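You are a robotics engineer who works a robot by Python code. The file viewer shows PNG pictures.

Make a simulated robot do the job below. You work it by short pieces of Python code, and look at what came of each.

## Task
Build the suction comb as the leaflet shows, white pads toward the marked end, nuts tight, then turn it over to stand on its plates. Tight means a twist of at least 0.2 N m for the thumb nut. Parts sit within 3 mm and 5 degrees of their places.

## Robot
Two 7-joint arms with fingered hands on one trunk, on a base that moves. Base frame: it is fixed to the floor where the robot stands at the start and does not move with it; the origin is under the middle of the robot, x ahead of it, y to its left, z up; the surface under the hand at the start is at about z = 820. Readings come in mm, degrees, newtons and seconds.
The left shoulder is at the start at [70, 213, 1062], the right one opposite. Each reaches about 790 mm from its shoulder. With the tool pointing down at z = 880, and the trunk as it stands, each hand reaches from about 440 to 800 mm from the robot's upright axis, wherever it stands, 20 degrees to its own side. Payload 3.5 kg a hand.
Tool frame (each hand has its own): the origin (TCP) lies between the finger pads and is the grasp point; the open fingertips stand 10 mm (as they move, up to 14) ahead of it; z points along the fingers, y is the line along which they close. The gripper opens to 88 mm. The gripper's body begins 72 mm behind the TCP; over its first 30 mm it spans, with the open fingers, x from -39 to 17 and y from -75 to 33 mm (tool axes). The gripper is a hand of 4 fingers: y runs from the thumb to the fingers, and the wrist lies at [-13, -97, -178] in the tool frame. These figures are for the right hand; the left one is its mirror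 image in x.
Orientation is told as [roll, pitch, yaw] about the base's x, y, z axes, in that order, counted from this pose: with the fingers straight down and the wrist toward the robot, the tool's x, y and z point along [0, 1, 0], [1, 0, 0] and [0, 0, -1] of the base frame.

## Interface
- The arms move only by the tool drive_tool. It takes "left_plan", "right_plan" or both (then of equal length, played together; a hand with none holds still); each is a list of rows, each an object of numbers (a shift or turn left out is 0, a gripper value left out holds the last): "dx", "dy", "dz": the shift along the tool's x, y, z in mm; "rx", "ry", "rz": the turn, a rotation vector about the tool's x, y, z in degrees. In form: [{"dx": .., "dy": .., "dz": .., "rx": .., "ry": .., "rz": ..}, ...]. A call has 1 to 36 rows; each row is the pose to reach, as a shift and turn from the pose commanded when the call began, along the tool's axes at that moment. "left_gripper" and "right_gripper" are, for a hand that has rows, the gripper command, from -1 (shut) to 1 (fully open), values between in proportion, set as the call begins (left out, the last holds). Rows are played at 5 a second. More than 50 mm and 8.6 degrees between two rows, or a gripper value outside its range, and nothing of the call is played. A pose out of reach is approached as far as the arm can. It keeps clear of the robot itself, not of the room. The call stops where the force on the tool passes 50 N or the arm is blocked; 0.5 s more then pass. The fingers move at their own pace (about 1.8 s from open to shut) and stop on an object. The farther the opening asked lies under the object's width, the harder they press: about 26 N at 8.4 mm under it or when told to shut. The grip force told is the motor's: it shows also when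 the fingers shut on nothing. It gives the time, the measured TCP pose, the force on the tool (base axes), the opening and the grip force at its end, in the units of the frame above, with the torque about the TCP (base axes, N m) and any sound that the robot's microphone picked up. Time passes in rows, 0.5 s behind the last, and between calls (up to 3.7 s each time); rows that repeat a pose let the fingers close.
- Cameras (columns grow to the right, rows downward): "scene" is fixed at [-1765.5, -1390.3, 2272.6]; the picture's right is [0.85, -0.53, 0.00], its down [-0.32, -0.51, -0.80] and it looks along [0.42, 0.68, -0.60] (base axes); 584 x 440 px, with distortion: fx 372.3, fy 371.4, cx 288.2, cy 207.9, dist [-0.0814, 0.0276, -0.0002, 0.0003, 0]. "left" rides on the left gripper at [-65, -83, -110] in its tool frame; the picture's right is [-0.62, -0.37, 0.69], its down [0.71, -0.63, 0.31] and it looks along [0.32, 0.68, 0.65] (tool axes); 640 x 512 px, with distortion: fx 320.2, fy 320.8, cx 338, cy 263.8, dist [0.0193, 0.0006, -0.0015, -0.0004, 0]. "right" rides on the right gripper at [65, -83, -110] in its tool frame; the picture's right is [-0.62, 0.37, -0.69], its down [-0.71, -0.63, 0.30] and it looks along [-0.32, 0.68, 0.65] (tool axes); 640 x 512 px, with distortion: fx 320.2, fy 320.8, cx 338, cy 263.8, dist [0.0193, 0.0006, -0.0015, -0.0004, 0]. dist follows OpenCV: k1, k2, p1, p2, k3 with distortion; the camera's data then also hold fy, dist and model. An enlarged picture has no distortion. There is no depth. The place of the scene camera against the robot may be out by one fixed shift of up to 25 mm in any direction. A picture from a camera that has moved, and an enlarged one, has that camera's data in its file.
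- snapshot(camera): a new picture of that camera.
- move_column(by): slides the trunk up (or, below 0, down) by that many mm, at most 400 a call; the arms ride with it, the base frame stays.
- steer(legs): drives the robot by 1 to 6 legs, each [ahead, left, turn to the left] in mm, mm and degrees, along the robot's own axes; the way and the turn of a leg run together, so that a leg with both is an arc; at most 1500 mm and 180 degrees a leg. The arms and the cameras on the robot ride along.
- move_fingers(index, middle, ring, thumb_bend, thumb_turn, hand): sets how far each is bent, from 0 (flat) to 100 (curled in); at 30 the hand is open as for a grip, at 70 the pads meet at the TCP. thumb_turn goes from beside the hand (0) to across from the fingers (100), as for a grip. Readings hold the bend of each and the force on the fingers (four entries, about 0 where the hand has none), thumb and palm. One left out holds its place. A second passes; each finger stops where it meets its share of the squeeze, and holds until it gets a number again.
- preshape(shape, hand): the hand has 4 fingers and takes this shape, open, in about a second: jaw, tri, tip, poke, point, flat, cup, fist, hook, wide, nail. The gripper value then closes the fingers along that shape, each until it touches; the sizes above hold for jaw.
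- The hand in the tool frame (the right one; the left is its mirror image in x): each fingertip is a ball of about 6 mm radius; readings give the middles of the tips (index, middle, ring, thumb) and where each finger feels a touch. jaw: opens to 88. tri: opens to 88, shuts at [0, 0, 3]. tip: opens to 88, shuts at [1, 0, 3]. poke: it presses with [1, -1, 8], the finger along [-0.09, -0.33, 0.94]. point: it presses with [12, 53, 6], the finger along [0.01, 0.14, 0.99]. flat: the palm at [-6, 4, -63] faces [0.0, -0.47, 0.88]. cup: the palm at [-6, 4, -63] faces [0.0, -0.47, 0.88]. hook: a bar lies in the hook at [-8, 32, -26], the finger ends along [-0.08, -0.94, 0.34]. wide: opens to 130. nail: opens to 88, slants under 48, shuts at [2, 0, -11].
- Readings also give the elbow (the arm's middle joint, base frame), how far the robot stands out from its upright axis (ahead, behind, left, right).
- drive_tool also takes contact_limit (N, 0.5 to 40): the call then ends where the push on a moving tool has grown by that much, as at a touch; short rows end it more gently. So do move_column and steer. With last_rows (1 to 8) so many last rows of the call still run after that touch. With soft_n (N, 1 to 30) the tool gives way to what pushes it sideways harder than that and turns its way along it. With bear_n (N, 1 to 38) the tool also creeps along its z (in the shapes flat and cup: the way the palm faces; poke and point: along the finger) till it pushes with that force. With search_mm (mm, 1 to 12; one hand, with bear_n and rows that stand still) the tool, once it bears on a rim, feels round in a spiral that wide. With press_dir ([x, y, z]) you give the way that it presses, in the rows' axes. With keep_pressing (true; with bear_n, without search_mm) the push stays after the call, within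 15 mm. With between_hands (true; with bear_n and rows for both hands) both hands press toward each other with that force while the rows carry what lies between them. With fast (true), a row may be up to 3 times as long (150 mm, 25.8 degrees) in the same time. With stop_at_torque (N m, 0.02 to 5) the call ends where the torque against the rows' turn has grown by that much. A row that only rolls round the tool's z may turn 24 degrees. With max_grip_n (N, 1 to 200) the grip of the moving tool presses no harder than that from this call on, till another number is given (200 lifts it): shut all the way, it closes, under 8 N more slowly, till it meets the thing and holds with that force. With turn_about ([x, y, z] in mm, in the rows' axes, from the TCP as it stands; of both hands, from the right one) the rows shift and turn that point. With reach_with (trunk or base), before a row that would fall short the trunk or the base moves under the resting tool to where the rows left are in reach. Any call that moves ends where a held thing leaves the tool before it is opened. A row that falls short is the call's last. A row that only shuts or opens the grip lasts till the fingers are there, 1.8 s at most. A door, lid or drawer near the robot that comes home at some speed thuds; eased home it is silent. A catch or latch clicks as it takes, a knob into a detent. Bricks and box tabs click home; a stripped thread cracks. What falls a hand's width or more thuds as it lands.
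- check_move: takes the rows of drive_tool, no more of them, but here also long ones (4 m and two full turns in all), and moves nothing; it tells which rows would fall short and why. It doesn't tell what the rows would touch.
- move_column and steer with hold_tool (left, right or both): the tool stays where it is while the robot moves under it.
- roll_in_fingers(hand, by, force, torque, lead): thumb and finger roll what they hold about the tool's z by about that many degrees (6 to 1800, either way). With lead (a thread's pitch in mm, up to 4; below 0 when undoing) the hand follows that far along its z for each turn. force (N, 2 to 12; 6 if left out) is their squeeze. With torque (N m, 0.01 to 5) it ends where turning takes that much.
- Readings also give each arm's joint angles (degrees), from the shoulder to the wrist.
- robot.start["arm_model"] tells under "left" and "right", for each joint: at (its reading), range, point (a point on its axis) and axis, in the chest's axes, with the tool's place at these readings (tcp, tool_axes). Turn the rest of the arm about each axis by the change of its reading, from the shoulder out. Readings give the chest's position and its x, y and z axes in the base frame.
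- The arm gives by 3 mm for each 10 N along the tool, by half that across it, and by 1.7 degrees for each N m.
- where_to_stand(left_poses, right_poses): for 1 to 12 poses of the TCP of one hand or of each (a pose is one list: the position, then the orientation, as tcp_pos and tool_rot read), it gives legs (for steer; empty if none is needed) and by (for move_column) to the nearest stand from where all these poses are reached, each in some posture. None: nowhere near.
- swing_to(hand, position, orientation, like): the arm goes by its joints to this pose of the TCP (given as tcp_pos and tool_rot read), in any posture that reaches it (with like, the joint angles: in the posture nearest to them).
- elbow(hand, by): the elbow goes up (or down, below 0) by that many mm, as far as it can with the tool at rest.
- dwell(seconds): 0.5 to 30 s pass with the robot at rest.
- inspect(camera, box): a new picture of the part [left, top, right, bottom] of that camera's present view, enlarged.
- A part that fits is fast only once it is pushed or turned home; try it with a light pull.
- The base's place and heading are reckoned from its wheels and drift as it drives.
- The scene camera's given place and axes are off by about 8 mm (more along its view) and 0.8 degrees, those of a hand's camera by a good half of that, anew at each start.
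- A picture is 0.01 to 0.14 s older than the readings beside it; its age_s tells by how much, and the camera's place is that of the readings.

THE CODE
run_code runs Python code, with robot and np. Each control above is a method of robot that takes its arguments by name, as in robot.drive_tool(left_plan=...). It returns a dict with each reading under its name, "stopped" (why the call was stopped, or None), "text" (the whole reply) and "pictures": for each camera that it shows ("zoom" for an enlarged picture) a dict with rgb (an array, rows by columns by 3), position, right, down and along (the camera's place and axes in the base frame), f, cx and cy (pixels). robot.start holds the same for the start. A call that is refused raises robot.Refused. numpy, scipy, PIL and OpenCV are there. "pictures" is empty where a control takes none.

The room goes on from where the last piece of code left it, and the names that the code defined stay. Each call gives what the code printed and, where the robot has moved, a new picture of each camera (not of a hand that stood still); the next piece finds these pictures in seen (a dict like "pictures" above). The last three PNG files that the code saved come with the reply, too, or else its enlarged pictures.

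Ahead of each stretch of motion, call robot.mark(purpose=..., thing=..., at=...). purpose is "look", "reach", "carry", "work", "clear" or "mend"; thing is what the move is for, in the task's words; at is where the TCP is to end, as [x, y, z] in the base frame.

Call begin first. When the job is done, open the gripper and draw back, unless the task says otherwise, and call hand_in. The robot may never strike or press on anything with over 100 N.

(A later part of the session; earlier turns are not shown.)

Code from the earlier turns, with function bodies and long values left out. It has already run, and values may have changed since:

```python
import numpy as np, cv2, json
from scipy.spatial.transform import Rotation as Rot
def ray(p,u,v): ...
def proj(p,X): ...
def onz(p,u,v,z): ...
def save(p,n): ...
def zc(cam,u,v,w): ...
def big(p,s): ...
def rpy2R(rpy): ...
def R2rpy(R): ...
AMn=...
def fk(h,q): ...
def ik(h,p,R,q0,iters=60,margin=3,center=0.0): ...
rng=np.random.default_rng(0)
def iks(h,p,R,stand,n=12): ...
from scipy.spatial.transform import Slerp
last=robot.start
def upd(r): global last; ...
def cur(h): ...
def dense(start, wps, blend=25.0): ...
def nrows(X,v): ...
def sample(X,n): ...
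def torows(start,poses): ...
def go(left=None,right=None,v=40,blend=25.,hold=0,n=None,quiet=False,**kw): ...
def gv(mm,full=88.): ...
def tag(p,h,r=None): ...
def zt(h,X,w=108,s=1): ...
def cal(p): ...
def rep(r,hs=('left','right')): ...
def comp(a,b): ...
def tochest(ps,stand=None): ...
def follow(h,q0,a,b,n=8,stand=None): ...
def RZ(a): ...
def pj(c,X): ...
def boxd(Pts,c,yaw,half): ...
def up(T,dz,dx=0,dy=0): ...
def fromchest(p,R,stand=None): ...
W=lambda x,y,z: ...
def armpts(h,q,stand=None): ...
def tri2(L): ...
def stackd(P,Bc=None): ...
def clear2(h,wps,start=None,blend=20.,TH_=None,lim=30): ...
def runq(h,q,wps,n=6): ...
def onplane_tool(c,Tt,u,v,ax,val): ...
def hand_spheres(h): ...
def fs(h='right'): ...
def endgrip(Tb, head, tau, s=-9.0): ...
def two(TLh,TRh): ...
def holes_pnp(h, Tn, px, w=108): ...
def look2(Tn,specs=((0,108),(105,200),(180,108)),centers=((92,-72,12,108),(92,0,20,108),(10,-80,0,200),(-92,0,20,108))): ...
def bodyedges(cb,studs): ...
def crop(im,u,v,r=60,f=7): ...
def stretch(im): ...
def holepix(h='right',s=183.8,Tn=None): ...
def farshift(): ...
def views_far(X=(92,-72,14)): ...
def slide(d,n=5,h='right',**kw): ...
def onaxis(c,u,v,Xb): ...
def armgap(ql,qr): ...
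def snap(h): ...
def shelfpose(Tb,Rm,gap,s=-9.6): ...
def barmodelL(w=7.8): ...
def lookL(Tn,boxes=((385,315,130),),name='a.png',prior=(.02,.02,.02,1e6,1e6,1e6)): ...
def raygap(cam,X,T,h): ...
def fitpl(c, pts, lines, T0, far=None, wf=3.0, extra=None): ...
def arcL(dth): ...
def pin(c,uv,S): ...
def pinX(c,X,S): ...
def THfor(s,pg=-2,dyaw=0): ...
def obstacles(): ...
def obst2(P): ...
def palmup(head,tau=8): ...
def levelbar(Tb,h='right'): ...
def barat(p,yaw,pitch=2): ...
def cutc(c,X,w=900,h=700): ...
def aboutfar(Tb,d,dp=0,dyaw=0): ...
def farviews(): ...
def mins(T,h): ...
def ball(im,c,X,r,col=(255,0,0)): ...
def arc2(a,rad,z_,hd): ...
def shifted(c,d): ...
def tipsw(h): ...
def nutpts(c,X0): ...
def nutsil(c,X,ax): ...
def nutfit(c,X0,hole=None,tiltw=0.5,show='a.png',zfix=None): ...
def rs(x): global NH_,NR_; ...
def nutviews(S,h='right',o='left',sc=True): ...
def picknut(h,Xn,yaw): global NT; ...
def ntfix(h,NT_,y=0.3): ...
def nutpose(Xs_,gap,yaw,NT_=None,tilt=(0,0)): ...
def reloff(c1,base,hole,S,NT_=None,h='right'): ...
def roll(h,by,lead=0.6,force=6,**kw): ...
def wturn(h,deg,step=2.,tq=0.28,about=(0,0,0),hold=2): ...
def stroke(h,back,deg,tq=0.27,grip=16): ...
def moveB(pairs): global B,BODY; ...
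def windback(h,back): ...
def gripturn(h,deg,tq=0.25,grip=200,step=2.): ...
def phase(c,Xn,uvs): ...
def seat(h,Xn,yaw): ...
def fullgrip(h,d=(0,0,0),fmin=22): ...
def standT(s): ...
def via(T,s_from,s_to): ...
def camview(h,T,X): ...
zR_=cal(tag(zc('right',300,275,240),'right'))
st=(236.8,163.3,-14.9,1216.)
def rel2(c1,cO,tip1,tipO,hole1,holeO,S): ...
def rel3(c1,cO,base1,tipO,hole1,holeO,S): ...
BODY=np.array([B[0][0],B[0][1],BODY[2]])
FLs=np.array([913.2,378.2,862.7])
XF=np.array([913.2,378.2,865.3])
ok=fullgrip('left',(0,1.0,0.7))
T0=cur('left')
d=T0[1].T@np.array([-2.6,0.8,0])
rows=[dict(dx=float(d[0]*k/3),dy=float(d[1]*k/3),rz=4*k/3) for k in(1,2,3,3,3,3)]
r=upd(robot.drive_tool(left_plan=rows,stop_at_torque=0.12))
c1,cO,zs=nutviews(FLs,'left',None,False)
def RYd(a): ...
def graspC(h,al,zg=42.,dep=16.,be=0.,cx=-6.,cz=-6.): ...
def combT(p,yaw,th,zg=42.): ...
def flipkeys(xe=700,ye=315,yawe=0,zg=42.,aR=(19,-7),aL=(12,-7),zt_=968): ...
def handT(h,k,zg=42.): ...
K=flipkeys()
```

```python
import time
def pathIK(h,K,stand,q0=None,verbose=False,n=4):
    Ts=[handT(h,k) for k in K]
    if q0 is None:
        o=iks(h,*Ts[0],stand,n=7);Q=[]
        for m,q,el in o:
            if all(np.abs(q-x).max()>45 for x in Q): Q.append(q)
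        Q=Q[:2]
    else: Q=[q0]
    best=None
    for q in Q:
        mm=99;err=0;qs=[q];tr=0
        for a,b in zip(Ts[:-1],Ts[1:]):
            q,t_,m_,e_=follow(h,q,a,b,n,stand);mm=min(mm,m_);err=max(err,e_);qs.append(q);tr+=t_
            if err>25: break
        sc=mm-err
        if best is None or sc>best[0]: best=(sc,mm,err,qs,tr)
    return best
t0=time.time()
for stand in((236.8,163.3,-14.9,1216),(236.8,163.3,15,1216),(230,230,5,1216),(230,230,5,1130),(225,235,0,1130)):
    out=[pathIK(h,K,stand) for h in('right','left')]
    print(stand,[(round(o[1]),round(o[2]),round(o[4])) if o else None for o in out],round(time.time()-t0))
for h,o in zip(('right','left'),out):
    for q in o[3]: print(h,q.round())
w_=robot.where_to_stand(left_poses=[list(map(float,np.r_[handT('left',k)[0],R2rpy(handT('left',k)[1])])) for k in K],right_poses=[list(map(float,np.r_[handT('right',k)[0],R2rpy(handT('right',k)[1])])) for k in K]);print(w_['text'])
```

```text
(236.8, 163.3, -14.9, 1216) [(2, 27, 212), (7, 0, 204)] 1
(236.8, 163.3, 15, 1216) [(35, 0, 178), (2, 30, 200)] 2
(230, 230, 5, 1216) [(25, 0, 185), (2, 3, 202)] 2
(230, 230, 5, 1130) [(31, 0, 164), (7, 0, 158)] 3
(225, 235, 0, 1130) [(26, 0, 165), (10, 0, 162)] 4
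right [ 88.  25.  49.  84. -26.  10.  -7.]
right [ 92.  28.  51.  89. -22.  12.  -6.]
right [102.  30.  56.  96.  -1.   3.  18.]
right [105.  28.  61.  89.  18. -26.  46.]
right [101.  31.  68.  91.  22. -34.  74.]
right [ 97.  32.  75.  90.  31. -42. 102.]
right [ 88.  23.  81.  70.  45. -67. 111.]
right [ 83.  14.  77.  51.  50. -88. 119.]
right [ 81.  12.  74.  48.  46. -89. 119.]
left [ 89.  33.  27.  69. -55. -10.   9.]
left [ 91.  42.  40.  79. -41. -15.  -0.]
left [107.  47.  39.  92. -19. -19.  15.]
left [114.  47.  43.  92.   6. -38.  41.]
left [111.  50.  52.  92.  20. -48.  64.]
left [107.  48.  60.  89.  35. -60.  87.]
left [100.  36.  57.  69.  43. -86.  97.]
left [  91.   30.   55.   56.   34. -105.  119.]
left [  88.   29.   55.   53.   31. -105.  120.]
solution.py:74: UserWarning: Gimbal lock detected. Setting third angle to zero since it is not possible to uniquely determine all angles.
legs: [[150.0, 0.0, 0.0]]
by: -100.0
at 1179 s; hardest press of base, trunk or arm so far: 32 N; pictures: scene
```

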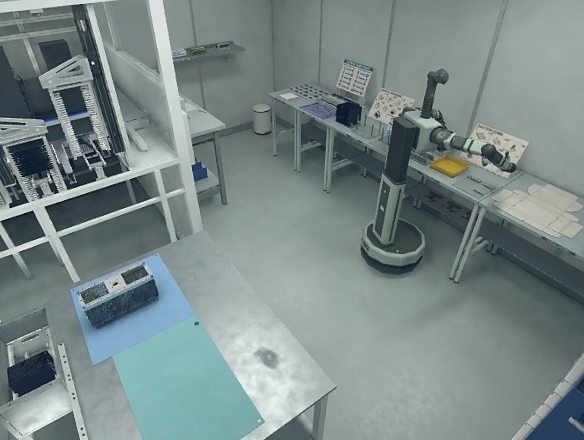

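```python
res=[];t0=time.time()
for (x,y) in((237,163),(237,195),(220,215),(200,235)):
  for hd in(0,5,10):
    for cz in(1140,1070):
      for (xe,ye,ywe) in((695,305,0),(685,300,4)):
        Kk=flipkeys(xe,ye,ywe);stand=(x,y,hd,cz);out=[pathIK(h,Kk,stand,n=3) for h in('right','left')]
        if all(out): res.append((min(o[0] for o in out),stand,(xe,ye,ywe),[(round(o[1]),round(o[2])) for o in out],round(np.hypot(x-427,y-457))))
res.sort(key=lambda r:-r[0]);print(round(time.time()-t0))
for r_ in res[:30]: print(round(r_[0]),*r_[1:])
```

```text
23
18 (237, 195, 0, 1070) (685, 300, 4) [(29, 0), (18, 0)] 324
18 (220, 215, 0, 1070) (685, 300, 4) [(24, 0), (18, 0)] 318
17 (237, 195, 0, 1140) (685, 300, 4) [(27, 0), (17, 0)] 324
17 (220, 215, 0, 1140) (685, 300, 4) [(20, 0), (17, 0)] 318
16 (200, 235, 0, 1070) (685, 300, 4) [(16, 0), (16, 0)] 318
15 (237, 195, 5, 1070) (685, 300, 4) [(28, 0), (15, 0)] 324
15 (220, 215, 5, 1070) (685, 300, 4) [(28, 0), (15, 0)] 318
14 (237, 195, 5, 1140) (685, 300, 4) [(32, 0), (14, 0)] 324
13 (200, 235, 0, 1140) (685, 300, 4) [(13, 0), (15, 0)] 318
13 (220, 215, 5, 1140) (685, 300, 4) [(26, 0), (13, 0)] 318
13 (200, 235, 5, 1070) (685, 300, 4) [(21, 0), (13, 0)] 318
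13 (237, 163, 0, 1140) (685, 300, 4) [(27, 0), (13, 0)] 350
12 (237, 163, 0, 1070) (685, 300, 4) [(29, 0), (12, 0)] 350
12 (237, 195, 10, 1070) (685, 300, 4) [(30, 0), (12, 0)] 324
11 (220, 215, 10, 1070) (685, 300, 4) [(28, 0), (11, 0)] 318
11 (200, 235, 5, 1140) (685, 300, 4) [(18, 0), (11, 0)] 318
11 (237, 195, 10, 1140) (685, 300, 4) [(32, 0), (11, 0)] 324
10 (237, 163, 5, 1070) (685, 300, 4) [(28, 0), (10, 0)] 350
10 (237, 163, 5, 1140) (685, 300, 4) [(32, 0), (10, 0)] 350
10 (237, 195, 0, 1070) (695, 305, 0) [(28, 0), (10, 0)] 324
10 (237, 195, 0, 1140) (695, 305, 0) [(32, 0), (10, 0)] 324
9 (220, 215, 10, 1140) (685, 300, 4) [(31, 0), (9, 0)] 318
9 (220, 215, 0, 1070) (695, 305, 0) [(29, 0), (9, 0)] 318
9 (200, 235, 10, 1070) (685, 300, 4) [(26, 0), (9, 0)] 318
8 (220, 215, 0, 1140) (695, 305, 0) [(25, 0), (8, 0)] 318
8 (200, 235, 0, 1070) (695, 305, 0) [(21, 0), (8, 0)] 318
7 (237, 163, 10, 1070) (685, 300, 4) [(30, 0), (7, 0)] 350
7 (237, 195, 5, 1070) (695, 305, 0) [(29, 0), (7, 0)] 324
6 (237, 163, 10, 1140) (685, 300, 4) [(31, 0), (6, 0)] 350
6 (237, 195, 5, 1140) (695, 305, 0) [(31, 0), (6, 0)] 324
at 1179 s; hardest press of base, trunk or arm so far: 32 N; pictures: none, as the robot has not moved
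```

```python
zW=cal(zt('right',[770,600,840],110,1.5));im=zW['rgb'].copy()
for X in([700,536,834],[844,536,834],[700,640,834],[772,600,865],[772,640,865]):
    u,v=pj(zW,np.array([X],float))[0][0];cv2.circle(im,(int(u),int(v)),4,(255,0,0),-1);cv2.putText(im,str(X),(int(u)+5,int(v)),0,0.45,(255,255,0),1)
save(im,'a.png')
zs=zc('scene',*proj(snap('scene'),[680,600,850]),60);save(big(zs,1.5),'b.png')
save(big(zR_,1.7),'c.png')
```

```text
at 1179 s; hardest press of base, trunk or arm so far: 32 N; pictures: a.png, b.png, c.png
```

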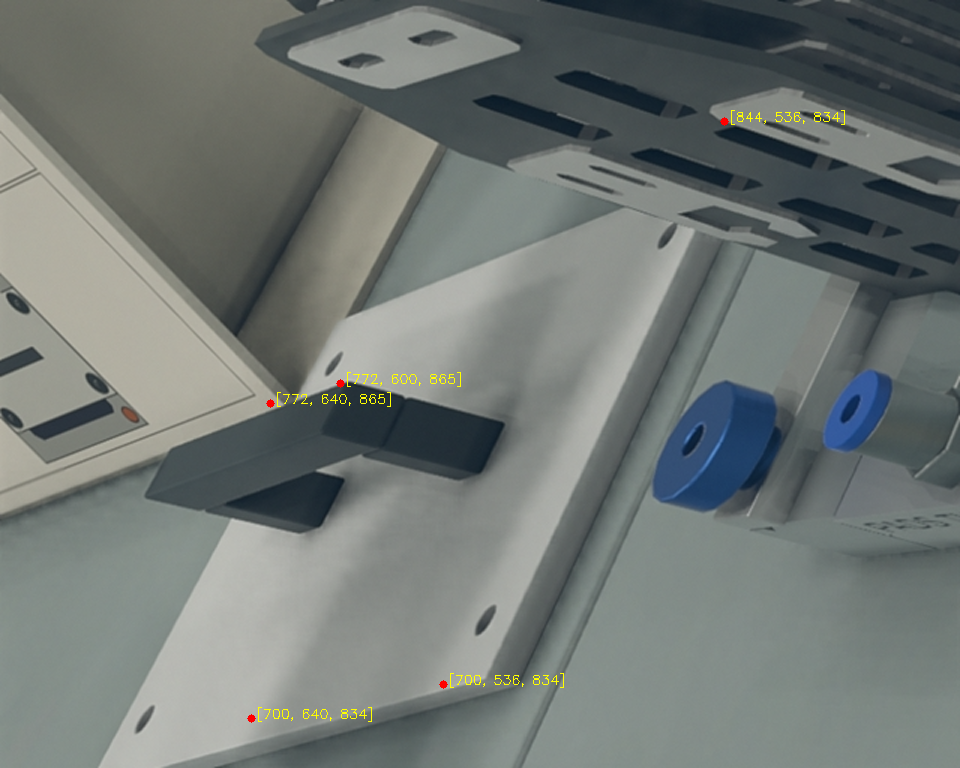

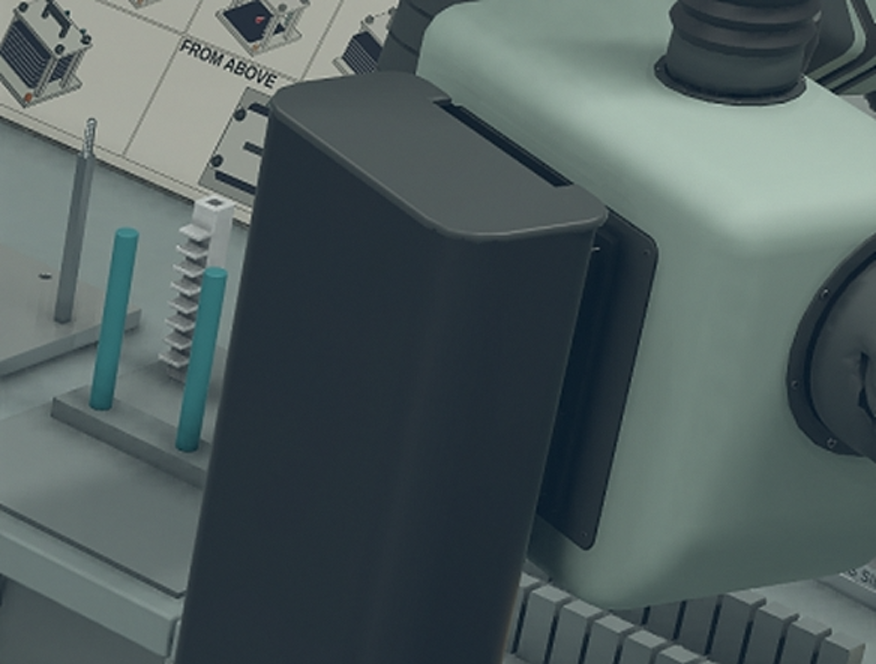

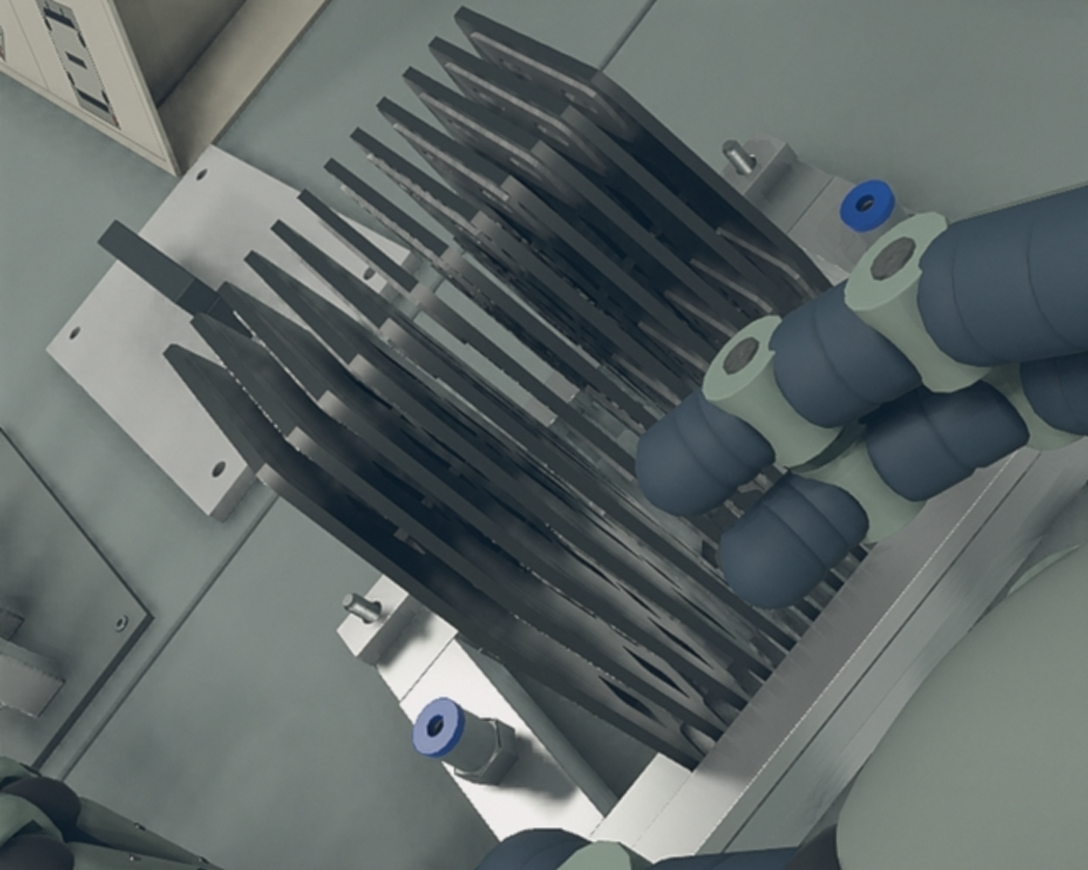

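```python
zRb=big(zR_,1.7)
for nm,a,b in(('plate near-right top corner',(492,678),(213,517)),('hole near',(485,620),(219,468)),('hole far-left',(145,718),(75,332)),('hole',(334,363),(202,175)),('handle far end top',(146,495),(99,241)),('handle near end top',(322,433),(176,303))):
    print(nm,tri2([(zW,a),(zRb,b)]))
print(onz(zW,322,433,868),onz(zW,342,382,868),onz(zW,146,495,868),onz(zW,480,472,828),onz(zW,504,422,828),onz(zW,492,678,828),onz(zW,520,690,820))
```

```text
plate near-right top corner (array([703.18, 535.24, 825.43]), [0.2, 0.2])
hole near (array([718.02, 553.01, 826.42]), [0.4, 0.4])
hole far-left (array([708.96, 740.03, 826.14]), [0.6, 0.6])
hole (array([808.54, 742.99, 826.71]), [0.4, 0.4])
handle far end top (array([755.05, 698.31, 863.74]), [0.3, 0.3])
handle near end top (array([759.15, 597.59, 864.2 ]), [0.3, 0.3])
[756.49 584.15 868.  ] [770.09 589.4  868.  ] [752.12 681.75 868.  ] [759.06 595.16 828.  ] [772.34 596.18 828.  ] [702.11 527.67 828.  ] [701.31 530.75 820.  ]
at 1179 s; hardest press of base, trunk or arm so far: 32 N; pictures: none, as the robot has not moved
```

```python
_obst2_old=obst2
def obst3(P):
    o=_obst2_old(P);o['wplate']=boxd(P,(765,646,823),2.5,(62,110,4));o['handle']=boxd(P,(763,648,843),2.5,(9,53,22));return o
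def armclr(h,qs,stand,r=55):
    out={}
    for q in qs:
        A=armpts(h,q,stand)[:-1]
        for n,d in obst3(A).items():
            if n not in('stack','body'): out[n]=min(out.get(n,999),int(d.min()-r))
    return {k:v for k,v in out.items() if v<70}
res=[];t0=time.time()
for stand in((236.8,163.3,-14.9,1216),(236.8,163.3,-14.9,1140),(236.8,163.3,-14.9,1070),(237,163,-5,1216),(237,163,-5,1140),(237,195,0,1216),(237,195,-5,1216),(237,195,-5,1150),(237,195,0,1150)):
      for (xe,ye,ywe) in((685,300,4),(685,300,0),(690,315,0)):
        Kk=flipkeys(xe,ye,ywe);out=[pathIK(h,Kk,stand,n=3) for h in('right','left')]
        if all(out): print(stand,(xe,ye,ywe),[(round(o[1]),round(o[2])) for o in out],[armclr(h,o[3],stand) for h,o in zip(('right','left'),out)])
```

```text
(236.8, 163.3, -14.9, 1216) (685, 300, 4) [(2, 24), (16, 0)] [{'tray': 30}, {'posts': 1, 'table': 67, 'wplate': 60, 'handle': 56}]
(236.8, 163.3, -14.9, 1216) (685, 300, 0) [(2, 15), (12, 0)] [{'tray': 33}, {'posts': 0, 'table': 66, 'wplate': 60, 'handle': 56}]
(236.8, 163.3, -14.9, 1216) (690, 315, 0) [(2, 21), (9, 0)] [{'tray': 37}, {'posts': 3, 'table': 67, 'wplate': 60, 'handle': 56}]
(236.8, 163.3, -14.9, 1140) (685, 300, 4) [(2, 7), (17, 0)] [{'tray': 33}, {'posts': -1, 'table': 65, 'wplate': 58, 'teal': 68, 'handle': 53}]
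(236.8, 163.3, -14.9, 1140) (685, 300, 0) [(4, 0), (13, 0)] [{'tray': 33}, {'posts': 0, 'table': 65, 'wplate': 59, 'handle': 54}]
(236.8, 163.3, -14.9, 1140) (690, 315, 0) [(2, 4), (10, 0)] [{'tray': 22, 'table': 68}, {'posts': 9, 'table': 68, 'wplate': 61, 'handle': 55}]
(236.8, 163.3, -14.9, 1070) (685, 300, 4) [(4, 0), (10, 0)] [{'tray': 36, 'leaflet': 68}, {'posts': -14, 'table': 61, 'wplate': 54, 'teal': 37, 'handle': 51}]
(236.8, 163.3, -14.9, 1070) (685, 300, 0) [(10, 0), (10, 0)] [{'tray': 25}, {'posts': -2, 'table': 64, 'wplate': 58, 'teal': 47, 'handle': 53}]
(236.8, 163.3, -14.9, 1070) (690, 315, 0) [(6, 0), (9, 0)] [{'tray': 31}, {'posts': 3, 'table': 66, 'wplate': 59, 'handle': 54}]
(237, 163, -5, 1216) (685, 300, 4) [(5, 6), (12, 0)] [{'tray': 29}, {'posts': 3, 'table': 66, 'wplate': 59, 'handle': 57}]
(237, 163, -5, 1216) (685, 300, 0) [(15, 0), (8, 0)] [{'tray': 39}, {'posts': -8, 'table': 64, 'wplate': 57, 'teal': 66, 'handle': 56}]
(237, 163, -5, 1216) (690, 315, 0) [(9, 0), (4, 0)] [{'tray': 44}, {'posts': 0, 'table': 66, 'wplate': 59, 'handle': 57}]
(237, 163, -5, 1140) (685, 300, 4) [(19, 0), (15, 0)] [{'tray': 37, 'leaflet': 66}, {'posts': -6, 'table': 63, 'wplate': 57, 'teal': 58, 'handle': 53}]
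(237, 163, -5, 1140) (685, 300, 0) [(23, 0), (10, 0)] [{'tray': 33}, {'posts': 4, 'table': 67, 'wplate': 60, 'handle': 55}]
(237, 163, -5, 1140) (690, 315, 0) [(19, 0), (7, 0)] [{'tray': 38}, {'posts': -4, 'table': 64, 'wplate': 57, 'teal': 62, 'handle': 53}]
(237, 195, 0, 1216) (685, 300, 4) [(20, 0), (14, 0)] [{'tray': 41, 'leaflet': 67}, {'posts': 2, 'table': 65, 'wplate': 59, 'handle': 56}]
(237, 195, 0, 1216) (685, 300, 0) [(27, 0), (9, 0)] [{'tray': 41}, {'posts': 0, 'table': 65, 'wplate': 59, 'handle': 56}]
(237, 195, 0, 1216) (690, 315, 0) [(26, 0), (5, 0)] [{'tray': 41}, {'posts': 2, 'table': 65, 'wplate': 59, 'handle': 56}]
(237, 195, -5, 1216) (685, 300, 4) [(10, 0), (17, 0)] [{'tray': 44}, {'posts': 0, 'table': 66, 'wplate': 59, 'handle': 54}]
(237, 195, -5, 1216) (685, 300, 0) [(21, 0), (12, 0)] [{'tray': 39}, {'posts': 7, 'table': 67, 'wplate': 60, 'handle': 55}]
(237, 195, -5, 1216) (690, 315, 0) [(17, 0), (9, 0)] [{'tray': 39}, {'posts': -3, 'table': 65, 'wplate': 58, 'teal': 66, 'handle': 54}]
(237, 195, -5, 1150) (685, 300, 4) [(20, 0), (20, 0)] [{'tray': 28, 'leaflet': 66}, {'posts': 9, 'table': 68, 'wplate': 61, 'handle': 54}]
(237, 195, -5, 1150) (685, 300, 0) [(27, 0), (15, 0)] [{'tray': 38}, {'posts': 9, 'table': 68, 'wplate': 61, 'handle': 54}]
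(237, 195, -5, 1150) (690, 315, 0) [(23, 0), (12, 0)] [{'tray': 28}, {'posts': 9, 'table': 68, 'wplate': 61, 'handle': 54}]
(237, 195, 0, 1150) (685, 300, 4) [(26, 0), (17, 0)] [{'tray': 39, 'leaflet': 64}, {'posts': -2, 'table': 64, 'wplate': 57, 'teal': 62, 'handle': 52}]
(237, 195, 0, 1150) (685, 300, 0) [(32, 0), (12, 0)] [{'tray': 39}, {'posts': 2, 'table': 66, 'wplate': 59, 'handle': 53}]
(237, 195, 0, 1150) (690, 315, 0) [(32, 0), (9, 0)] [{'tray': 39}, {'posts': -5, 'table': 63, 'wplate': 57, 'teal': 54, 'handle': 52}]
at 1179 s; hardest press of base, trunk or arm so far: 32 N; pictures: none, as the robot has not moved
```

```python
s_=snap('scene');qr=np.array(last['right_joint angles']);A=armpts('right',qr);print(A[0],A[-1],last['right_elbow'],np.linalg.norm(A[0]-A[-1]))
u,v=proj(s_,A[4]);zs=zc('scene',u,v,97);zs=big(zs,2);im=np.ascontiguousarray(zs['rgb'])
for P in A:
    uv=proj(zs,P);dist=(P-zs['position'])@zs['along'];cv2.circle(im,(int(uv[0]),int(uv[1])),int(55*zs['f']/dist),(255,0,0),1)
save(im,'a.png');save(snap('right'),'b.png')
```

```text
[ 269.96 -353.52 1254.79] [ 511.64 -408.35 1097.93] [268.0, -349.5, 1254.2] 293.29277975354495
at 1179 s; hardest press of base, trunk or arm so far: 32 N; pictures: a.png, b.png
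```

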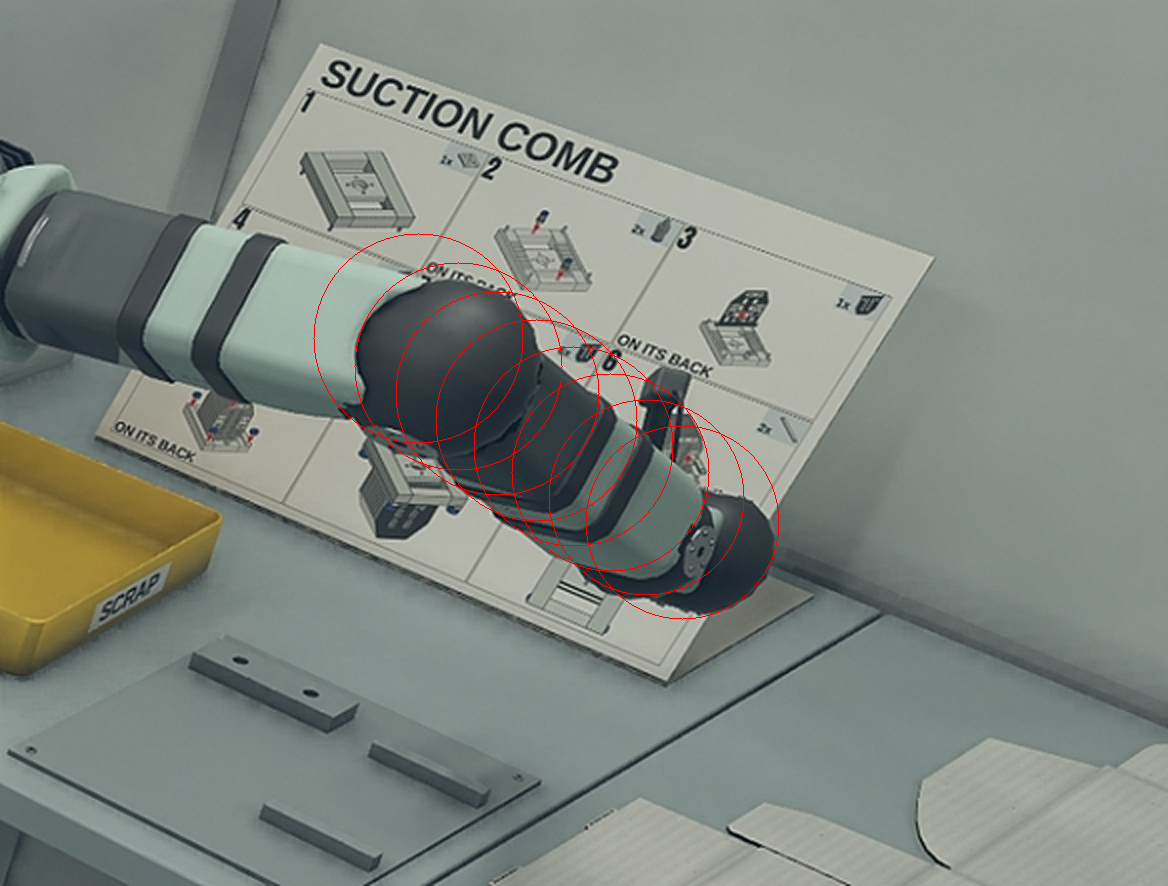

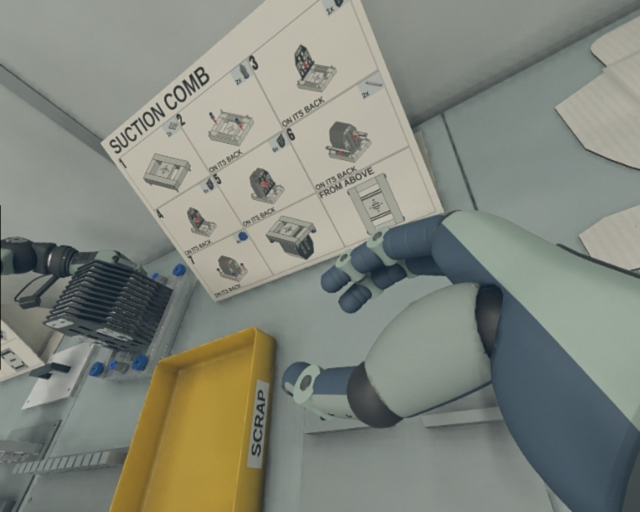

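```python
def family(h,T,stand,n=25):
    out=[];c=np.array([stand[0],stand[1],stand[3]]);Rz=RZ(stand[2]);p,R=tochest(T,stand);rg=AMn[h]['rg']
    for i in range(n):
        q0=np.array([rng.uniform(50,140),rng.uniform(0,80),rng.uniform(-20,100),80,rng.uniform(-70,70),rng.uniform(-100,20),rng.uniform(-60,150)])
        q,ep,er=ik(h,p,R,q0,iters=40,margin=2)
        if ep<1.5 and er<1 and 30<q[0]<165:
            el=fromchest(fk(h,q)[2][3],np.eye(3),stand)[0];out.append((el[2],el,q))
    out.sort(key=lambda x:x[0]);o=[]
    for z,el,q in out:
        if not o or z-o[-1][0]>25: o.append((z,el,q))
    return o
for stand in((237,195,-5,1216),(237,195,-5,1150)):
    print(stand)
    for al in(12,20,28):
        k=flipkeys(685,300,3,aL=(al,-7))[0]
        print(' start',al,[(el.round().tolist(),armclr('left',[q],stand).get('posts',70)) for z,el,q in family('left',handT('left',k),stand)])
    k=flipkeys(685,300,3)[-1]
    print(' end',[(el.round().tolist(),armclr('left',[q],stand).get('posts',70)) for z,el,q in family('left',handT('left',k),stand)])
```

```text
(237, 195, -5, 1216)
 start 12 [([493.0, 597.0, 1074.0], -9), ([527.0, 580.0, 1100.0], 2)]
 start 20 [([570.0, 333.0, 1068.0], 42), ([512.0, 604.0, 1115.0], 13), ([552.0, 573.0, 1142.0], 26)]
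 start 28 [([510.0, 613.0, 1130.0], 29), ([536.0, 598.0, 1158.0], 39), ([593.0, 517.0, 1183.0], 51)]
 end [([532.0, 546.0, 1066.0], 18), ([545.0, 567.0, 1113.0], 37), ([554.0, 568.0, 1138.0], 48)]
(237, 195, -5, 1150)
 start 12 [([500.0, 623.0, 1068.0], -10), ([526.0, 608.0, 1093.0], 1)]
 start 20 [([488.0, 632.0, 1068.0], -1), ([505.0, 627.0, 1095.0], 7), ([528.0, 612.0, 1121.0], 17), ([565.0, 572.0, 1147.0], 29)]
 start 28 [([493.0, 635.0, 1090.0], 17), ([508.0, 629.0, 1117.0], 25), ([527.0, 615.0, 1143.0], 34), ([559.0, 578.0, 1172.0], 44)]
 end [([529.0, 570.0, 1022.0], -3), ([534.0, 581.0, 1048.0], 11), ([540.0, 596.0, 1101.0], 32), ([558.0, 579.0, 1127.0], 45)]
at 1179 s; hardest press of base, trunk or arm so far: 32 N; pictures: none, as the robot has not moved
```

```python
robot.mark(purpose='reach',thing='suction comb',at=[818,272,890])
r=upd(robot.preshape(shape='wide',hand='right'));rep(r,['right']);fs('right');print(r['text'][-600:])
cw=cal(tag(snap('right'),'right'));z1=cal(tag(zc('right',400,330,400),'right'));save(big(z1,1.7),'a.png')
```

```text
t 1179.7 stopped: None 
  right [624.3, -251.9, 1029.7] [75.1, 19.8, -10.3] F [0.1, 0.0, 0.3] T [0.0, 0.02, 0.02] op 126.9 gf 0.1 q [127, 72, 16, 91, -15, -46, -2]
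  >> ['hardest press of base, trunk or arm so far: 32 N']
  t 1179.7 [14.0, 18.0, 20.0, 0.0, 100.0] [[5.0, 68.9, -11.4], [-9.8, 66.9, -8.2], [-23.1, 61.8, -8.4], [-2.0, -69.5, -11.2]] 126.9 0.1 [0.0, 0.0, 0.0, 0.0, 0.1, 0.0]
end: [14.0, 18.0, 20.0, 0.0, 100.0]
right_finger forces: [0.0, 0.0, 0.0, 0.0, 0.1, 0.0]
right_fingertips: [[5.0, 68.9, -11.4], [-9.8, 66.9, -8.2], [-23.1, 61.8, -8.4], [-2.0, -69.5, -11.2]]
right_joint angles: [126.8, 71.5, 16.5, 90.8, -15.3, -46.3, -1.9]
right_elbow: [272.7, -352.2, 1254.1]
trunk travel left (down, up): [-780.0, 60.0]
robot x, y, heading: [236.9, 163.3, -14.9]
stands out: [648.0, 265.0, 536.0, 554.0]
chest position: [238.3, 162.6, 1215.2]
chest axes: [[0.9658, -0.2594, -0.0036], [0.2594, 0.9658, 0.0009], [0.0033, -0.0018, 1.0]]
hardest press of base, trunk or arm so far: 32 N
at 1180 s; hardest press of base, trunk or arm so far: 32 N; pictures: scene, right, a.png
```

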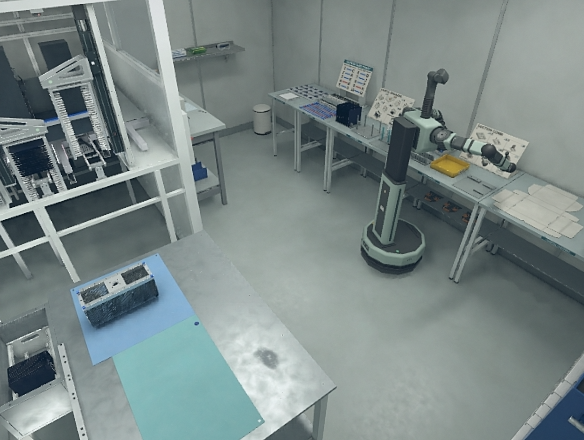

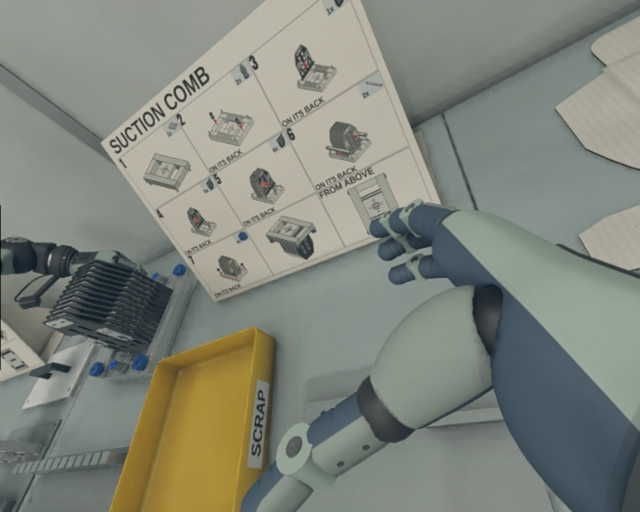

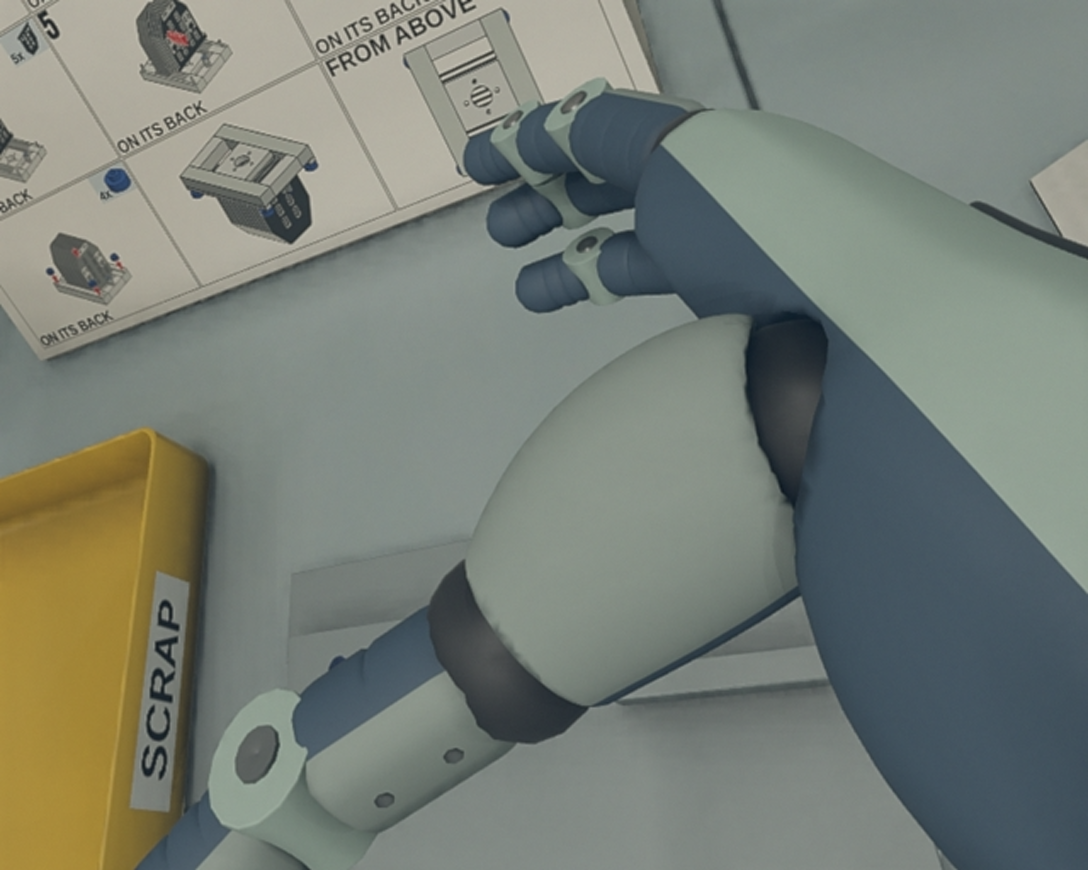

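```python
zb=big(z1,1.7)
def intool(c,uv,x):
    o=c['tR'].T@(c['position']-c['tp']);d=c['tR'].T@ray(c,*uv);return (o+d*(x-o[0])/d[0]).round(1)
print('index tip',intool(zb,(488,160),5),'DIP',intool(zb,(513,119),12.5),'PIP',intool(zb,(573,100),13.5),'MCP~',intool(zb,(672,160),7))
print('ring tip',intool(zb,(540,287),-23.1),'DIP',intool(zb,(588,243),-17))
print('thumb IP',intool(zb,(257,753),6),'MP',intool(zb,(505,655),-2),'CMC',intool(zb,(800,400),-2),intool(cw,(262,500),-2))
print('thumb inner edge',[intool(zb,p,-2).tolist() for p in((137,865),(208,793),(300,700),(430,605),(470,545),(560,400),(700,318))])
print('index inner edge',[intool(zb,p,5).tolist() for p in((470,175),(490,183),(530,182),(600,182),(637,190),(640,245),(690,310))])
```

```text
index tip [ 5.  68.5 -9.6] DIP [ 12.5  63.4 -23.3] PIP [ 13.5  55.2 -39.9] MCP~ [  7.   32.2 -58.6]
ring tip [-23.1  58.8  -6.4] DIP [-17.   58.8 -22.6]
thumb IP [  6.  -54.3 -22.2] MP [ -2.  -38.9 -44.6] CMC [ -2.  -11.3 -74.4] [ -2.  -66.6  -7. ]
thumb inner edge [[-2.0, -64.7, 2.5], [-2.0, -55.9, -4.8], [-2.0, -44.3, -14.5], [-2.0, -32.4, -31.1], [-2.0, -24.4, -34.3], [-2.0, -2.4, -41.9], [-2.0, 6.4, -61.2]]
index inner edge [[5.0, 65.4, -5.8], [5.0, 57.1, -14.1], [5.0, 49.8, -26.2], [5.0, 38.7, -43.7], [5.0, 31.4, -51.8], [5.0, 16.5, -54.9], [5.0, -0.6, -64.5]]
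at 1180 s; hardest press of base, trunk or arm so far: 32 N; pictures: none, as the robot has not moved
```

```python
def graspC(h,al,zg=42.,out=0.,cx=-4.,cy=3.,cz=-15.):
    s=1 if h=='right' else -1;a=np.radians(al)
    z=np.array([0,s*np.cos(a),-np.sin(a)]);y=np.array([1.,0,0]);x=np.cross(y,z);R=np.c_[x,y,z]
    c=np.array([0,-s*62.5,zg]);return (c-R@np.array([cx*s,cy,cz+out]),R)
CORN=np.array([(sx*104.8,0,z) for sx in(-1,1) for z in(-24.4,17)]+[(sx*92,0,26) for sx in(-1,1)]+[(sx*55,0,137) for sx in(-1,1)],float)
def lowest(th,zg=42.): return -((CORN-[0,0,zg])@RYd(th).T)[:,2].min()
print([(t,round(lowest(t))) for t in range(0,181,10)])
def flipkeys(xe=685,ye=300,yawe=2,zg=42.,aR=(22,-10),aL=(25,-10)):
    p0=W(0,0,zg);y0=BODY[2];ze=820+137-zg;K=[]
    for f,z,th,u in((0,p0[2],0,0),(0.0,p0[2]+18,0,0),(0.2,820+120,22,0),(0.5,820+140,56,0.12),(0.75,820+136,90,.5),(0.92,820+132,124,0.88),(1,820+130,155,1),(1,ze+16,180,1),(1,ze,180,1)):
        K.append(dict(p=np.r_[p0[:2]+(np.array([xe,ye])-p0[:2])*f,z],yaw=y0+(yawe-y0)*f,th=th,right=aR[0]+(aR[1]-aR[0])*u,left=aL[0]+(aL[1]-aL[0])*u))
    return K
def bigclr(h,T):
    Sp,Sr=hand_spheres(h);P=T[0]+Sp[18:]@T[1].T;return {n:round((d-Sr[18:]).min()) for n,d in obst3(P).items() if n not in('stack','body') and (d-Sr[18:]).min()<60}
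K=flipkeys()
for h in('right','left'):
    for k in K: print(h,k['th'],handT(h,k)[0].round(),bigclr(h,handT(h,k)))
for stand in((237,195,-5,1216),(237,195,0,1216),(237,195,-5,1180),(237,195,0,1180),(225,210,-3,1200),(237,175,-3,1200)):
      for (xe,ye,ywe) in((685,300,3),(685,300,0),(680,290,0)):
        Kk=flipkeys(xe,ye,ywe);out=[pathIK(h,Kk,stand,n=3) for h in('right','left')]
        if all(out): print(stand,(xe,ye,ywe),[(round(o[1]),round(o[2])) for o in out],[armclr(h,o[3],stand) for h,o in zip(('right','left'),out)])
```

```text
[(0, 66), (10, 84), (20, 98), (30, 110), (40, 118), (50, 123), (60, 124), (70, 121), (80, 115), (90, 105), (100, 99), (110, 90), (120, 95), (130, 103), (140, 108), (150, 110), (160, 108), (170, 103), (180, 95)]
right 0 [814. 264. 884.] {'tray': 23, 'leaflet': 51}
right 0 [814. 264. 902.] {'tray': 41, 'leaflet': 57}
right 22 [788. 262. 939.] {}
right 56 [750. 258. 962.] {}
right 90 [722. 256. 959.] {}
right 124 [703. 253. 951.] {}
right 155 [692. 252. 945.] {'leaflet': 58}
right 180 [690. 252. 924.] {'tray': 49, 'table': 37, 'leaflet': 44}
right 180 [690. 252. 908.] {'tray': 42, 'table': 21, 'leaflet': 37}
left 0 [818. 358. 884.] {'posts': 55, 'handle': 59}
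left 0 [818. 358. 902.] {'posts': 58}
left 22 [790. 356. 939.] {}
left 56 [749. 352. 962.] {}
left 90 [720. 350. 959.] {}
left 124 [701. 349. 951.] {}
left 155 [689. 349. 945.] {}
left 180 [686. 348. 924.] {'table': 37, 'wplate': 55}
left 180 [686. 348. 908.] {'table': 21, 'wplate': 45}
(237, 195, -5, 1216) (685, 300, 3) [(16, 0), (16, 0)] [{'tray': 44}, {'posts': 35}]
(237, 195, -5, 1216) (685, 300, 0) [(21, 0), (13, 0)] [{'tray': 43}, {'posts': 35}]
(237, 195, -5, 1216) (680, 290, 0) [(23, 0), (15, 0)] [{'tray': 40}, {'posts': 35}]
(237, 195, 0, 1216) (685, 300, 3) [(22, 0), (13, 0)] [{'tray': 46}, {'posts': 31}]
(237, 195, 0, 1216) (685, 300, 0) [(28, 0), (9, 0)] [{'tray': 45}, {'posts': 18}]
(237, 195, 0, 1216) (680, 290, 0) [(30, 0), (12, 0)] [{'tray': 45}, {'posts': 31}]
(237, 195, -5, 1180) (685, 300, 3) [(20, 0), (18, 0)] [{'tray': 30}, {'posts': 35}]
(237, 195, -5, 1180) (685, 300, 0) [(24, 0), (14, 0)] [{'tray': 47}, {'posts': 22}]
(237, 195, -5, 1180) (680, 290, 0) [(27, 0), (17, 0)] [{'tray': 42}, {'posts': 35}]
(237, 195, 0, 1180) (685, 300, 3) [(26, 0), (15, 0)] [{'tray': 51}, {'posts': 32}]
(237, 195, 0, 1180) (685, 300, 0) [(33, 0), (11, 0)] [{'tray': 44}, {'posts': 30}]
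(237, 195, 0, 1180) (680, 290, 0) [(33, 0), (14, 0)] [{'tray': 34}, {'posts': 25}]
(225, 210, -3, 1200) (685, 300, 3) [(16, 0), (15, 0)] [{'tray': 43}, {'posts': 33}]
(225, 210, -3, 1200) (685, 300, 0) [(22, 0), (12, 0)] [{'tray': 43}, {'posts': 33}]
(225, 210, -3, 1200) (680, 290, 0) [(23, 0), (14, 0)] [{'tray': 34}, {'posts': 27}]
(237, 175, -3, 1200) (685, 300, 3) [(20, 0), (13, 0)] [{'tray': 43}, {'posts': 32}]
(237, 175, -3, 1200) (685, 300, 0) [(23, 0), (10, 0)] [{'tray': 43}, {'posts': 32}]
(237, 175, -3, 1200) (680, 290, 0) [(26, 0), (12, 0)] [{'tray': 43}, {'posts': 32}]
at 1180 s; hardest press of base, trunk or arm so far: 32 N; pictures: none, as the robot has not moved
```

```python
K=flipkeys(682,295,2)
def preT(h,out,k=None):
    k=k or K[0];return comp(combT(k['p'],k['yaw'],k['th']),graspC(h,k[h],out=out))
T0=cur('left');ql=np.array(last['left_joint angles'])
Ta=(np.array([913.8,378.3,864.]),rpy2R([0,0,-63]));slr=Slerp([0,1],Rot.from_matrix([T0[1],Ta[1]]))
pre=[(T0[0]+(Ta[0]-T0[0])*s,slr(s).as_matrix()) for s in(0.13,0.36,0.66,1.0)]
TpL=preT('left',52);print(TpL[0],R2rpy(TpL[1]))
wp=[(Ta[0]+[0,3,30],rpy2R([0,0,-60])),(np.array([885,420,915.]),rpy2R([-22,0,-42])),(np.array([835,420,914.]),rpy2R([-52,0,-14])),TpL]
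qe=runq('left',ql,[T0,Ta]+wp);print(clear2('left',wp,start=Ta,lim=40),armclr('left',[qe],st))
XL=dense(Ta,wp,20);n=nrows(XL,36);PL=pre+sample(XL,n);print(len(PL))
pl=dict(left_plan=torows(T0,PL));print(robot.check_move(**pl)['text'])
print([(el.round().tolist(),armclr('left',[q],st).get('posts',70)) for z,el,q in family('left',TpL,st)],last['left_elbow'])
```

```text
[819.9  405.16 905.66] [-65.     0.    -2.31]
   [914. 378. 864.] [  0.   0. -63.] [ 90  41  31  45  -8 -44 -83] 39 20 0.0
   [914. 381. 894.] [  0.   0. -60.] [ 99  41  21  52 -13 -41 -75] 10 44 0.0
   [885. 420. 915.] [-22.   0. -42.] [ 95  50  31  47 -12 -55 -56] 19 45 0.0
   [835. 420. 914.] [-52.   0. -14.] [ 84  70  49  66 -18 -44 -33] 23 48 0.0
   [820. 405. 906.] [-65.   0.  -2.] [ 69  73  57  72 -35 -33 -19] 17 49 0.0
{('hand', 'table'): (np.float64(34.0), 0.0, 0), ('hand', 'body'): (np.float64(2.0), 0.0, 0), ('hand', 'stack'): (np.float64(19.2), 1.0, 0)} {'posts': 42}
21
every row is in reach
left fingertips at the last pose, as now bent (base frame): [[832.0, 401.0, 910.0], [830.0, 407.0, 896.0], [816.0, 466.0, 909.0], [802.0, 407.0, 903.0]]
[([502.0, 601.0, 1150.0], 39)] [638.1, 417.6, 1145.9]
at 1180 s; hardest press of base, trunk or arm so far: 32 N; pictures: scene
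```

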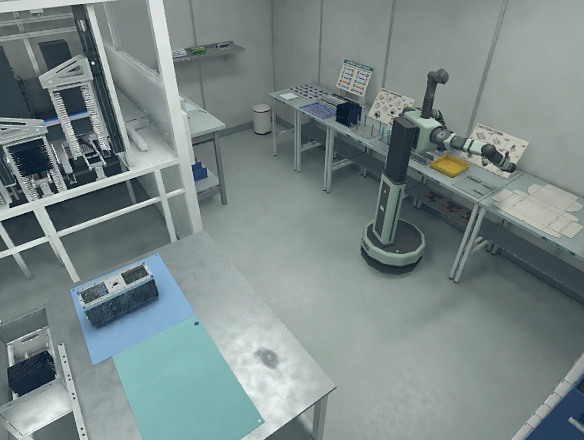

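```python
robot.mark(purpose='clear',thing='thumb nut',at=[914,381,894])
PL=pre+sample(dense(Ta,[wp[0]]),3)
r=upd(robot.drive_tool(left_plan=torows(T0,PL),left_gripper=gv(36)));rep(r,['left'])
cFL=cal(zt('left',XF,130,1.5));save(cFL,'a.png')
if not r['stopped']:
    robot.mark(purpose='reach',thing='suction comb',at=[818,358,884])
    r=go(left=[wp[1],up(wp[2],4),up(TpL,10)],v=36,blend=20,left_gripper=1.);print(last['left_elbow'],armclr('left',[np.array(last['left_joint angles'])],st))
    if not r['stopped']:
        r=upd(robot.preshape(shape='wide',hand='left'));fs('left');fs('right')
```

```text
t 1181.5 stopped: None 
  left [911.1, 381.9, 895.0] [0.4, -0.1, -60.8] F [0.7, -0.1, 1.1] T [-0.01, 0.03, 0.02] op 38.3 gf 0.0 q [88, 50, 68, 51, 37, -35, -118]
  >> ['hardest press of base, trunk or arm so far: 32 N']
t 1185.1 stopped: None 
  left [818.9, 404.9, 914.4] [-65.0, 0.3, -2.0] F [-0.7, -0.7, -0.4] T [0.03, -0.02, -0.01] op 80.8 gf 0.1 q [23, 76, 125, 78, -3, -36, -40]
  >> ['hardest press of base, trunk or arm so far: 32 N']
[479.5, 610.8, 1134.0] {'posts': 38}
  t 1186.4 [12.0, 17.0, 18.0, 0.0, 100.0] [[-4.4, 68.3, -8.3], [9.3, 68.3, -9.1], [24.2, 64.4, -10.4], [0.9, -69.4, -12.5]] 119.2 0.0 [0.1, 0.0, 0.0, 0.1, 0.0, 0.0]
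  t 1186.4 [13.0, 15.0, 12.0, 0.0, 100.0] [[4.4, 70.2, -11.2], [-9.1, 71.2, -11.3], [-22.9, 70.9, -13.9], [0.4, -71.6, -12.7]] 129.3 0.0 [0.0, 0.0, 0.0, 0.1, 0.0, 0.0]
at 1187 s; hardest press of base, trunk or arm so far: 32 N; pictures: scene, left, a.png
```

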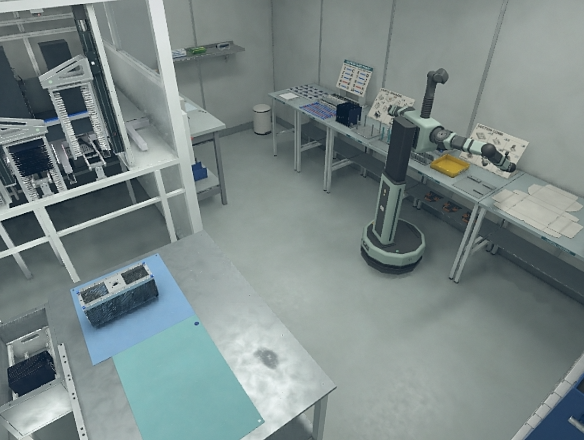

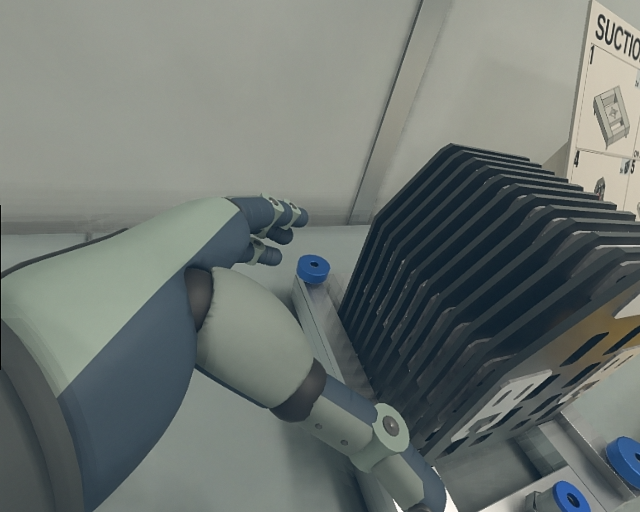

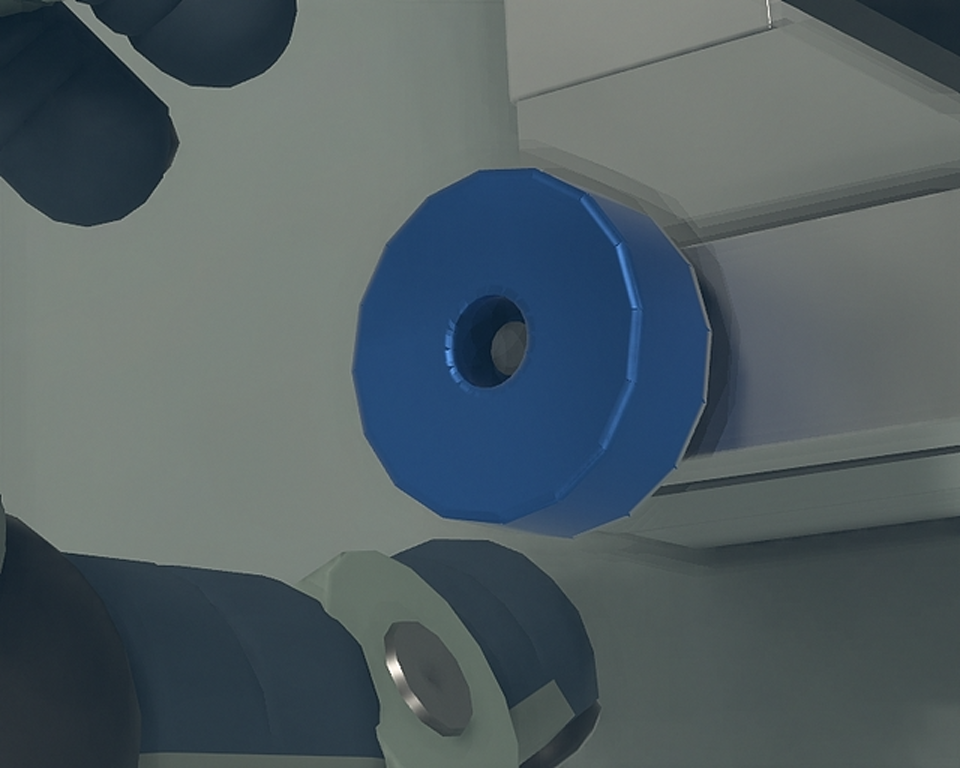

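```python
robot.mark(purpose='reach',thing='suction comb',at=[814,264,884])
r=upd(robot.steer(legs=[[-5.,31.3,12.]],hold_tool='left'));rep(r);print(r['robot x, y, heading'],r['chest position'],r['left_elbow'],r['right_elbow'])
x_,y_,h_=r['robot x, y, heading'];st=(x_,y_,h_,r['chest position'][2]);print(armclr('left',[np.array(last['left_joint angles'])],st))
```

```text
t 1189.2 stopped: None 
  left [820.7, 404.3, 914.5] [-65.3, 0.2, -2.3] F [0.4, 0.4, -0.5] T [0.03, -0.02, 0.03] op 128.8 gf 0.1 q [46, 58, 114, 73, 15, -30, -49]
  right [701.2, -130.6, 1029.6] [75.1, 19.8, 1.6] F [-0.3, -0.7, 0.0] T [-0.01, 0.04, -0.01] op 129.3 gf 0.0 q [126, 71, 17, 90, -16, -46, -2]
  >> ['hardest press of base, trunk or arm so far: 32 N']
[233.2, 196.9, -3.3] [237.4, 196.0, 1216.1] [468.2, 632.3, 1102.5] [376.2, -300.0, 1250.9]
{'posts': 28, 'teal': 67}
at 1189 s; hardest press of base, trunk or arm so far: 32 N; pictures: scene, right
```

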